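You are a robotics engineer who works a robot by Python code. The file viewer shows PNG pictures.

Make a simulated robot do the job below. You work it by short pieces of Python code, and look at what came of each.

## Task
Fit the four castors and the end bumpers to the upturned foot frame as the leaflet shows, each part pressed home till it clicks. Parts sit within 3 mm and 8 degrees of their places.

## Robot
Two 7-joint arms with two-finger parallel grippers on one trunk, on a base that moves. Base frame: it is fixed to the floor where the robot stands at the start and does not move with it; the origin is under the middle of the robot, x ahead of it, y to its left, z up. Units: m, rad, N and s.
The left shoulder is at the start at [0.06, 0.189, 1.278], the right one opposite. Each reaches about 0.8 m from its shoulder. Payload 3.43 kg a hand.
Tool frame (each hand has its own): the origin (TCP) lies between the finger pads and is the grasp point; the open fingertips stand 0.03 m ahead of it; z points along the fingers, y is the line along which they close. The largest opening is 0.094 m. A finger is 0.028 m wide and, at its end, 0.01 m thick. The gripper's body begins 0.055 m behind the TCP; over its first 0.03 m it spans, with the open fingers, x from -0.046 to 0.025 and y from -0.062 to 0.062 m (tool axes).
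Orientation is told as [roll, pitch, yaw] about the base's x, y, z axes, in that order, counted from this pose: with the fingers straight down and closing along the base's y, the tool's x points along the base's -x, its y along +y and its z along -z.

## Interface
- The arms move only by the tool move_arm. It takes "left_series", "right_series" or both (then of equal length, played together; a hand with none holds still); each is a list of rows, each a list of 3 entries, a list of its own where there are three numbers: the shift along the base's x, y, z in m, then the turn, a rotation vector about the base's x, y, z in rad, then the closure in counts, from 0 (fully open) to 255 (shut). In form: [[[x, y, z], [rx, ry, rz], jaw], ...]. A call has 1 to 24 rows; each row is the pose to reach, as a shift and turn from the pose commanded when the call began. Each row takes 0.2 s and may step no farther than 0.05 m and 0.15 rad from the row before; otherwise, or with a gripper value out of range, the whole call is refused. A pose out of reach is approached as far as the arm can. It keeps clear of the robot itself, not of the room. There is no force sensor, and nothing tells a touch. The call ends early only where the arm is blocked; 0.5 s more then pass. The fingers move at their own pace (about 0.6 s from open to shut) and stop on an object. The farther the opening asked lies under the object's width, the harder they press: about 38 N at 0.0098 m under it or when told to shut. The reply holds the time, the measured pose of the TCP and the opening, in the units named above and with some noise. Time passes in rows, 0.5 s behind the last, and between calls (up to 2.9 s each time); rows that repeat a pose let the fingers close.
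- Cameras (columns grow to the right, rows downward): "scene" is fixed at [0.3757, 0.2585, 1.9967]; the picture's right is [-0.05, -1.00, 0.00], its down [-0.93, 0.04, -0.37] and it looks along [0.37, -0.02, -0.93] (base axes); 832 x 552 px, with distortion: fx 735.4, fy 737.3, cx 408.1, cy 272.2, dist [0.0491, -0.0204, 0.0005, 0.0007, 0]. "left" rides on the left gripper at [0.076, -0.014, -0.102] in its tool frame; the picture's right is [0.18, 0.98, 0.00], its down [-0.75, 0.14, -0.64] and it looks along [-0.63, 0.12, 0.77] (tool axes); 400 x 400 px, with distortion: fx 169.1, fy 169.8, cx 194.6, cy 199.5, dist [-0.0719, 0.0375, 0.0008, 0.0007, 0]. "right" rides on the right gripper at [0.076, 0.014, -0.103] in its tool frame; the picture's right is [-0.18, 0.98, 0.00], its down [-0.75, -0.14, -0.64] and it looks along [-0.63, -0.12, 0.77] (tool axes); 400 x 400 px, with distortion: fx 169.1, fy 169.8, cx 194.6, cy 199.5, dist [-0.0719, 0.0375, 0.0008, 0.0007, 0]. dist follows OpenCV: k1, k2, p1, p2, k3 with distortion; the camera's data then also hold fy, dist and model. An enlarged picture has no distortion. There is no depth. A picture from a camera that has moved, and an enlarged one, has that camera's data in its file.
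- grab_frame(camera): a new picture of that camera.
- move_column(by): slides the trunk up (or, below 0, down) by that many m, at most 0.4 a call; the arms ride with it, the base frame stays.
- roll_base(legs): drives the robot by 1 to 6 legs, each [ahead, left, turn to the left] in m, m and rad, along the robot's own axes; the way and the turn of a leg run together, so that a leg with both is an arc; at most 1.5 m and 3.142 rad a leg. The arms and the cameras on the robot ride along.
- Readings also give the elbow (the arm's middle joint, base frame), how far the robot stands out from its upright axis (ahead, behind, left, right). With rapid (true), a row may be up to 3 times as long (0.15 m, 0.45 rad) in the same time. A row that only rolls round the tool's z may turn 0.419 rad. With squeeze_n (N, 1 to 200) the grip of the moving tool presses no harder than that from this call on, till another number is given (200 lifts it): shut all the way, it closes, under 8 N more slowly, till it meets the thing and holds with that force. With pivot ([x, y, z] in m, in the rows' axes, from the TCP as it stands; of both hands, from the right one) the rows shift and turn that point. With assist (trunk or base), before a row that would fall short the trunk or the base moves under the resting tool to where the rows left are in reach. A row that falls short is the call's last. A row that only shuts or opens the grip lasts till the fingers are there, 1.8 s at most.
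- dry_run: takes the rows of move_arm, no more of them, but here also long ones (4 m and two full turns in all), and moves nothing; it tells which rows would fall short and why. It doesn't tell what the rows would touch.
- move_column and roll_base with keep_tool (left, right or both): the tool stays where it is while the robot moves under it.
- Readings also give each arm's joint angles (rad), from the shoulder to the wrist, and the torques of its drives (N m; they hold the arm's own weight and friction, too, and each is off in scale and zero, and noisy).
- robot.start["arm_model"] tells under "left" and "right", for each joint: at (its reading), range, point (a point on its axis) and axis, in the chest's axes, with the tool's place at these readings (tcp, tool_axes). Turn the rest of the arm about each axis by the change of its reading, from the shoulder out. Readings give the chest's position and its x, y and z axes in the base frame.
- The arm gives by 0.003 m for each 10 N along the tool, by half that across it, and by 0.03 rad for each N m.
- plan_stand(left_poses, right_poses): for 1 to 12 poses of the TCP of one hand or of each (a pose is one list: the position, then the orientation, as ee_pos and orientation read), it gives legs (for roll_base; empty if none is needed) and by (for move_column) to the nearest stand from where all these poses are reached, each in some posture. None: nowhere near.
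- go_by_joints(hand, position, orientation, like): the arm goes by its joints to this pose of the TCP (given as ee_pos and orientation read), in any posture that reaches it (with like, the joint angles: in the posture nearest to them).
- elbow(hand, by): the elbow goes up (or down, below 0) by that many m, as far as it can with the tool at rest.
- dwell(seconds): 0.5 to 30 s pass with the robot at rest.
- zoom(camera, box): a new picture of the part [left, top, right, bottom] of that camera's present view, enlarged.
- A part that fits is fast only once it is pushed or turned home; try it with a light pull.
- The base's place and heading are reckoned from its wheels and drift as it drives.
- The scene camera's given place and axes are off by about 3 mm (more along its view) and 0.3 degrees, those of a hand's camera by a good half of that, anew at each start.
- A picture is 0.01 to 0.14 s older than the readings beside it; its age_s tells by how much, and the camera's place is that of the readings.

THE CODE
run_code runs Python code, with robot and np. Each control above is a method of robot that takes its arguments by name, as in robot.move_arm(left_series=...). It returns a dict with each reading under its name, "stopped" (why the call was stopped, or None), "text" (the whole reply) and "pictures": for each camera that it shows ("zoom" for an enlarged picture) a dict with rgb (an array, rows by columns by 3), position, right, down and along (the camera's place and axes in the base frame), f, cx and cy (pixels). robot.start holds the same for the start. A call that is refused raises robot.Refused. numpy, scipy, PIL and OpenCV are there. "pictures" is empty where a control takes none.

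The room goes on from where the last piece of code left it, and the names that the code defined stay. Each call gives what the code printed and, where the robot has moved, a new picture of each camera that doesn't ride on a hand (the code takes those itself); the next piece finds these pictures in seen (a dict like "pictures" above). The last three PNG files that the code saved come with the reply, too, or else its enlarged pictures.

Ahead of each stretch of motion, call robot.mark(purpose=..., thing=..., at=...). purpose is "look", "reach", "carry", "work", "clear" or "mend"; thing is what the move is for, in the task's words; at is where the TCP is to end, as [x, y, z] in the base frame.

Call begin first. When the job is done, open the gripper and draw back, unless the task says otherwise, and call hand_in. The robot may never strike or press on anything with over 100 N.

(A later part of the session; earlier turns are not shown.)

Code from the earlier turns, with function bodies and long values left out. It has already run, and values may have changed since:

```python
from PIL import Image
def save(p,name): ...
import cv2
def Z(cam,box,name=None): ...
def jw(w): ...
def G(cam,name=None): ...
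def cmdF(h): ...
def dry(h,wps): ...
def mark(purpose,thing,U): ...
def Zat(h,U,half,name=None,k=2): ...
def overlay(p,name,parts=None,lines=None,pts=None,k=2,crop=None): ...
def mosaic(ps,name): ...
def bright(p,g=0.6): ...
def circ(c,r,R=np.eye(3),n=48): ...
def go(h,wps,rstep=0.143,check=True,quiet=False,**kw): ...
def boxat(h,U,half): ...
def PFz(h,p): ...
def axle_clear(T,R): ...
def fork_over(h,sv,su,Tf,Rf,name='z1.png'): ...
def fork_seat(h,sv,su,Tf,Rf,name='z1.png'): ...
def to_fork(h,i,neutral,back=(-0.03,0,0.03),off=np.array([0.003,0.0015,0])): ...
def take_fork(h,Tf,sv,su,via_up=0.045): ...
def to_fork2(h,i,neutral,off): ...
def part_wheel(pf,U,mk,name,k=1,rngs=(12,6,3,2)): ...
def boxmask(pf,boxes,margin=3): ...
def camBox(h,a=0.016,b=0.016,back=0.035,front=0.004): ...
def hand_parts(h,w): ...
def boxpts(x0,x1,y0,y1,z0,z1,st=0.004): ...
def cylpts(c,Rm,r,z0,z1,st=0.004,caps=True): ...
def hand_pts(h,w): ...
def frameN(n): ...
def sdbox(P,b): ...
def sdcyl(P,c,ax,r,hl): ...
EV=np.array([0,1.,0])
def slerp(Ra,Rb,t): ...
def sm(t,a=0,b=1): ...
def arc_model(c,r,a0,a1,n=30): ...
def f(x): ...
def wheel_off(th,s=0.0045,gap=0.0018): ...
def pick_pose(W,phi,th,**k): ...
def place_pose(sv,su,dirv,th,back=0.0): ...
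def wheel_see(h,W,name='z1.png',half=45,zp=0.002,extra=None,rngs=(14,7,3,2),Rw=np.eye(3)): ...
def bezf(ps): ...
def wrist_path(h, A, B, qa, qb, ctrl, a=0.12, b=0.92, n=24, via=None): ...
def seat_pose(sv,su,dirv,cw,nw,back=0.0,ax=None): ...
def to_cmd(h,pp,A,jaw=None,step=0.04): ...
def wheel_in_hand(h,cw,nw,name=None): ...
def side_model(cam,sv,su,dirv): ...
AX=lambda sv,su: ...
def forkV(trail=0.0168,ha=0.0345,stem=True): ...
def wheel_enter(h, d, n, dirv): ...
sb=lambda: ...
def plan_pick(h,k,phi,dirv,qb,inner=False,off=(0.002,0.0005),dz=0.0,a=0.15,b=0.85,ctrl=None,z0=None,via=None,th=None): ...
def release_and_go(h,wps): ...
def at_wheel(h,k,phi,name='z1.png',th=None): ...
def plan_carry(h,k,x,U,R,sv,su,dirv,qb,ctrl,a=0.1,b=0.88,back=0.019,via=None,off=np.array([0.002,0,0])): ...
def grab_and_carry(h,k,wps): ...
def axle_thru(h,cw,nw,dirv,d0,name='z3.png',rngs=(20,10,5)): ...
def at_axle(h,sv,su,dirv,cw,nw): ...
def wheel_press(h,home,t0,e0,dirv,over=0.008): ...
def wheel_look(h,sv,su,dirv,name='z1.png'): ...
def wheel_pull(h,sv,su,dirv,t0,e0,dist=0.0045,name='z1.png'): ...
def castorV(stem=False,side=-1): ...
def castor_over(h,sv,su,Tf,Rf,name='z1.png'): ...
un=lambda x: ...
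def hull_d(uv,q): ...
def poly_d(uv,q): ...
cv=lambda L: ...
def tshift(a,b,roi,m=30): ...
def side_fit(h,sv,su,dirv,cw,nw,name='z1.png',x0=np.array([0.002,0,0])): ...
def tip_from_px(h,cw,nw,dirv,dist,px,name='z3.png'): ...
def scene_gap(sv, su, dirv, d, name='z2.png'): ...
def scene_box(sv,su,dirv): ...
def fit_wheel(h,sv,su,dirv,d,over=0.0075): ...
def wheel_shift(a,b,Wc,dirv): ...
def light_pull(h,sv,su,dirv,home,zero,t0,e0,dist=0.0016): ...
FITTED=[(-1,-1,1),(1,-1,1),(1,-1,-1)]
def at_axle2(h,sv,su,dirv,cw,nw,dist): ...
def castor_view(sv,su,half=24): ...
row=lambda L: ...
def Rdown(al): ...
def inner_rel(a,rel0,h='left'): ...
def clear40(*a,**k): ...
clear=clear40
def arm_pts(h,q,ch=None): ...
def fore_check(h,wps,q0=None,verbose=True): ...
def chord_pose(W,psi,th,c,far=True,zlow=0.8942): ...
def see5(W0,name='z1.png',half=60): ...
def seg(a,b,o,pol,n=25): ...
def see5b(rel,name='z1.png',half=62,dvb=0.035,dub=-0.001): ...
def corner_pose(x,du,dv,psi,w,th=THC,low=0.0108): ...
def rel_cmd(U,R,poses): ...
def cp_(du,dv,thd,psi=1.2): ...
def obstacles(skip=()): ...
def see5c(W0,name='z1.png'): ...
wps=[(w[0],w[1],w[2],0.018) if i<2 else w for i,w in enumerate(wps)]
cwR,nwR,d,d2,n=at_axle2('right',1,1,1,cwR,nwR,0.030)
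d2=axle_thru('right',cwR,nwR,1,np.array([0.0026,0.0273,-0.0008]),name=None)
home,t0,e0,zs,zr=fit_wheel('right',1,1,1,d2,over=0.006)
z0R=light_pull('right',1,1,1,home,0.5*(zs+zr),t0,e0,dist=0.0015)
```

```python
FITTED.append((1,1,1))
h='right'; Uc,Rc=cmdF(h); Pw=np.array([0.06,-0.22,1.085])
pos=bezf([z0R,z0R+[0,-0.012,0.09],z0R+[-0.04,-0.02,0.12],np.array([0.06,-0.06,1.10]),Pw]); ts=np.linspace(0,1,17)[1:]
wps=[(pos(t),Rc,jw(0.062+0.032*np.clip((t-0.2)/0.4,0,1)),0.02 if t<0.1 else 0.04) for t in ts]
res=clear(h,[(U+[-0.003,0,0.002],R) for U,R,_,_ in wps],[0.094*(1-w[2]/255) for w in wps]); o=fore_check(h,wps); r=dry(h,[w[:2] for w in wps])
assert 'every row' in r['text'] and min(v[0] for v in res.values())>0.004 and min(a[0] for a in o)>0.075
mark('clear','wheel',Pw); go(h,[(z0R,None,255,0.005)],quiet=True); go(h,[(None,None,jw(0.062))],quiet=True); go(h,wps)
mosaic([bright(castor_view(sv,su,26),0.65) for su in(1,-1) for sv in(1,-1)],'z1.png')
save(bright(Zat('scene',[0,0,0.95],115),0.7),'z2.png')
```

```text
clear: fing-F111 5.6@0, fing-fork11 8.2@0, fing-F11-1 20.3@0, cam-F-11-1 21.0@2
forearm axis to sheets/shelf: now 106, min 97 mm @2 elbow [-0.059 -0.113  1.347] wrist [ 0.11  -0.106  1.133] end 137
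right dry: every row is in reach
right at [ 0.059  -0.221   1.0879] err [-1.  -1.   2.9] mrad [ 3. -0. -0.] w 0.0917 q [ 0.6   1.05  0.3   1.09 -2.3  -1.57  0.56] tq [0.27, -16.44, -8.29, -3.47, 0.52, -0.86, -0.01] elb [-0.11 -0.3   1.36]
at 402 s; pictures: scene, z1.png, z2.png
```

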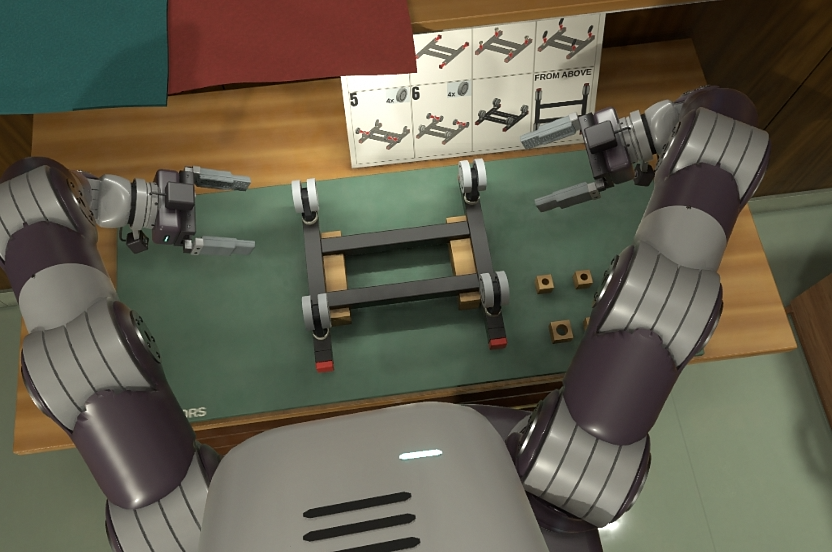

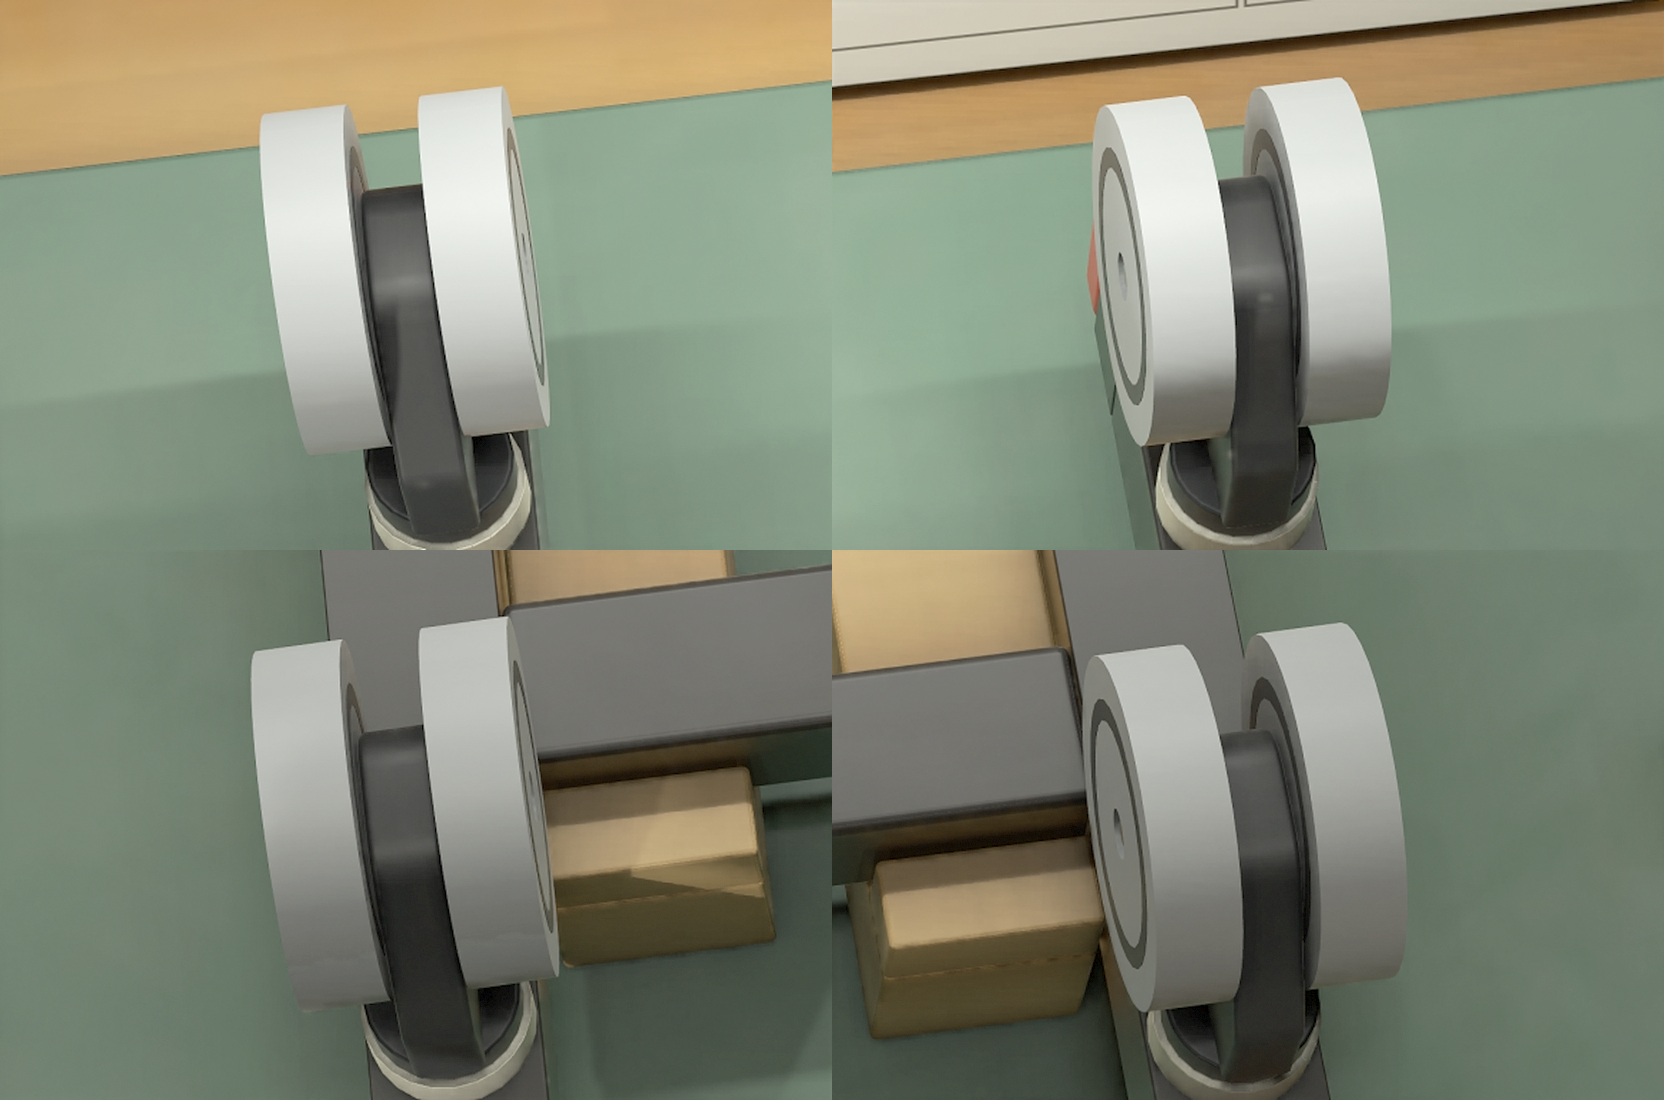

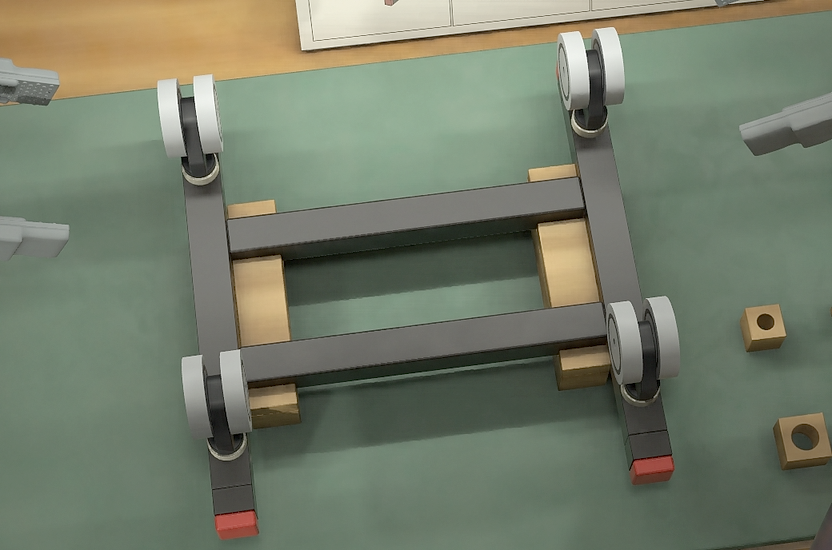

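```python
ims=[]
for su in(1,-1):
    for sv in(1,-1):
        pf=castor_view(sv,su,26); ax=AX(sv,su)+[0.001,0.0008,0]
        ims.append(overlay(bright(pf,0.65),None,lines=[circ(ax+[0,dv,0],0.025,frameN(EV)) for dv in(-0.017,-0.005,0.005,0.017)],k=1))
mosaic(ims,'z1.png')
Z('scene',[335,5,615,175],'z2.png')
a=G('left'); b=G('right'); za=Z('left',boxat('left',[0.03,0.13,0.96],120)); zb=Z('right',boxat('right',[0.03,-0.13,0.96],90))
rs=lambda q:cv2.resize(np.asarray(bright(q,0.6)['rgb'])[::-1,::-1].copy(),(800,800),interpolation=cv2.INTER_CUBIC)
Image.fromarray(np.hstack([rs(za),rs(zb)])).save('z3.png')
```

```text
at 402 s; pictures: z1.png, z2.png, z3.png
```

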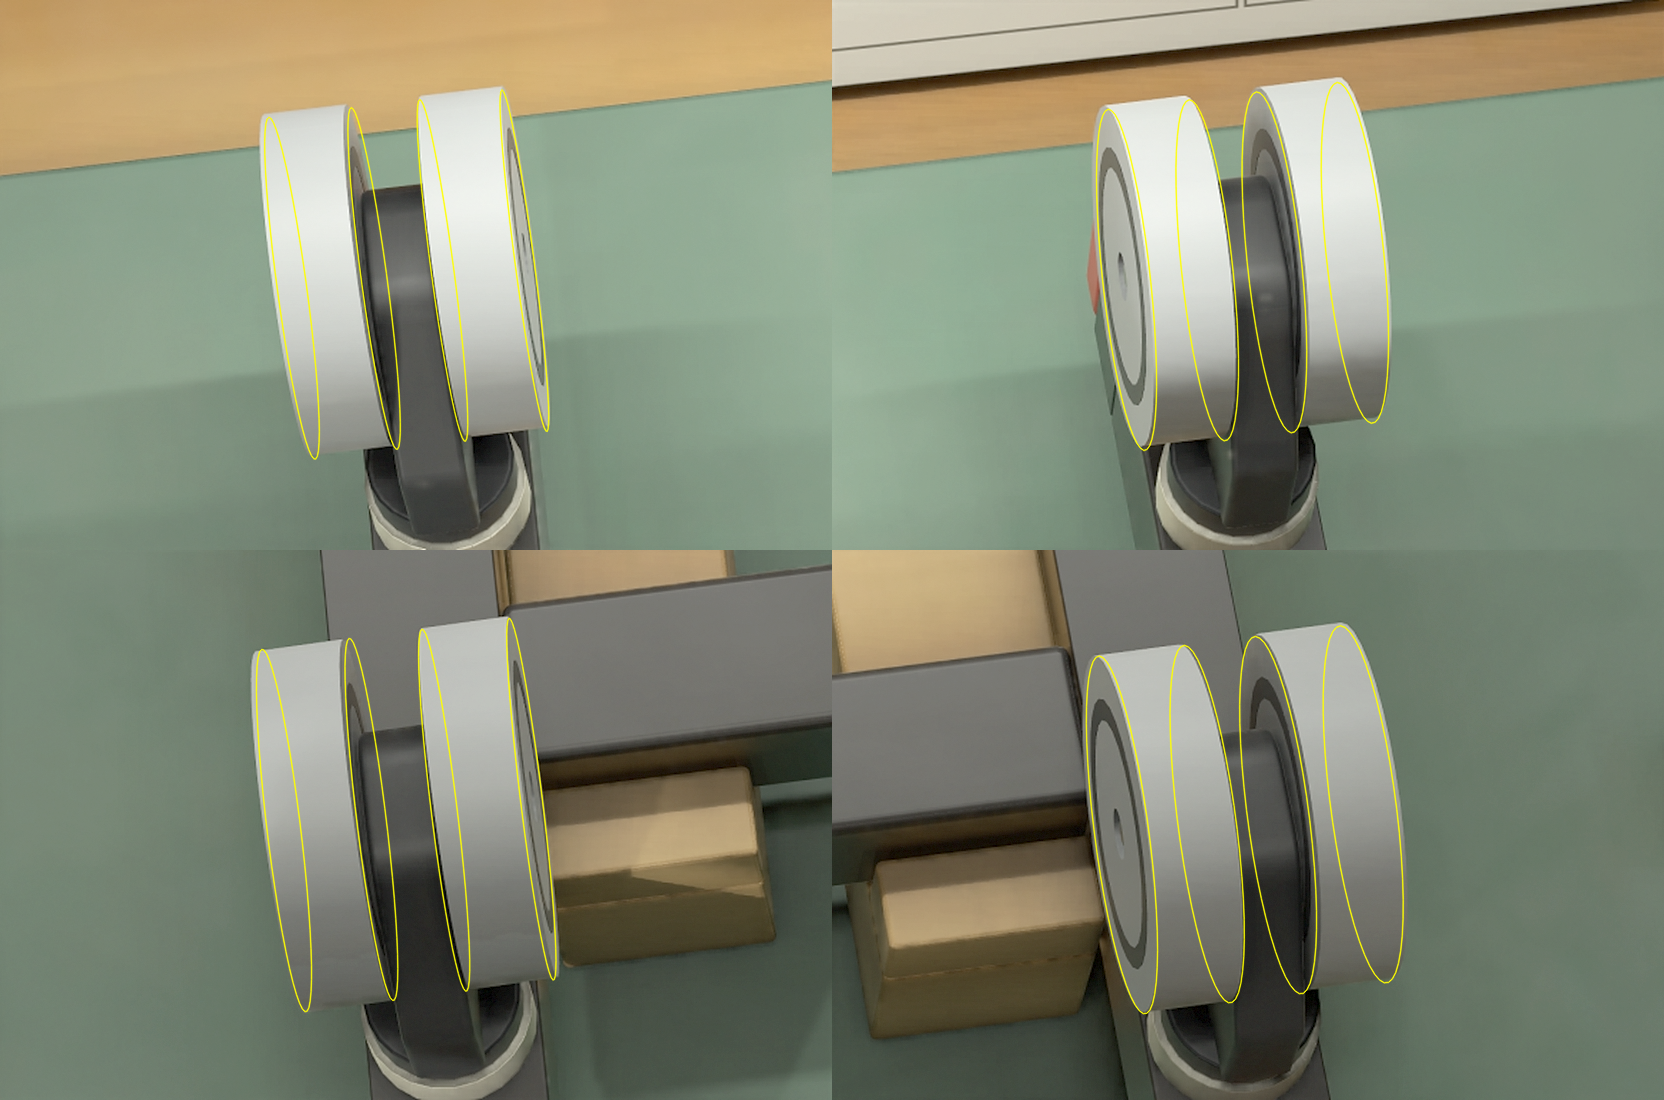

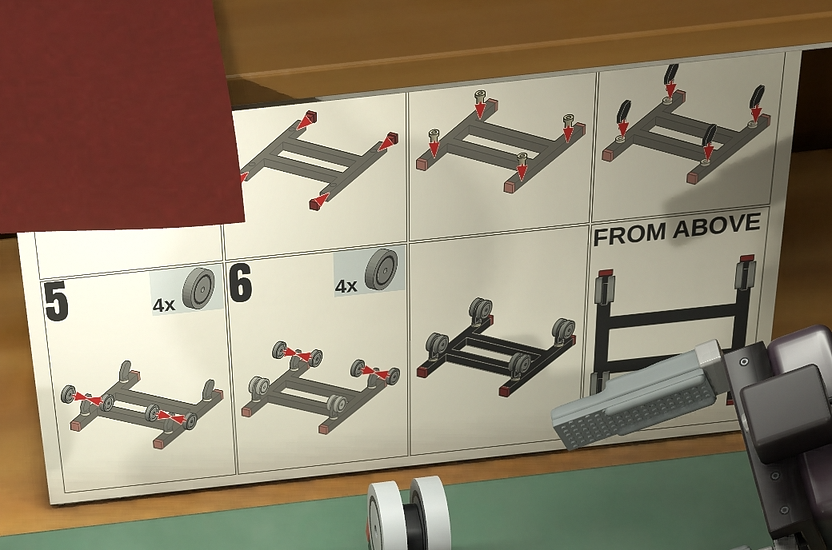

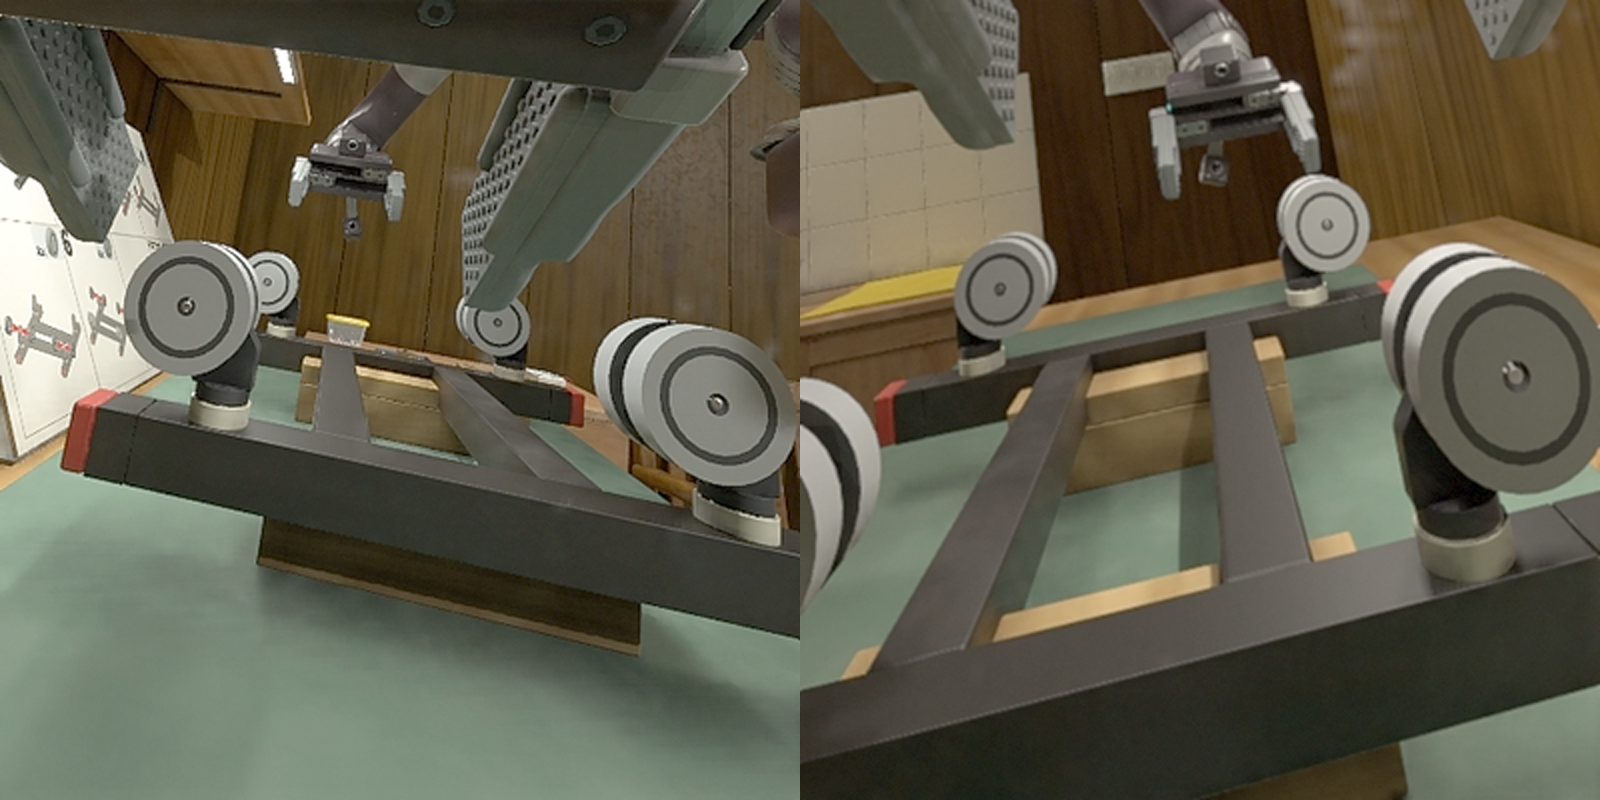

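Request:
hand_in()

```text
Handed in.
```

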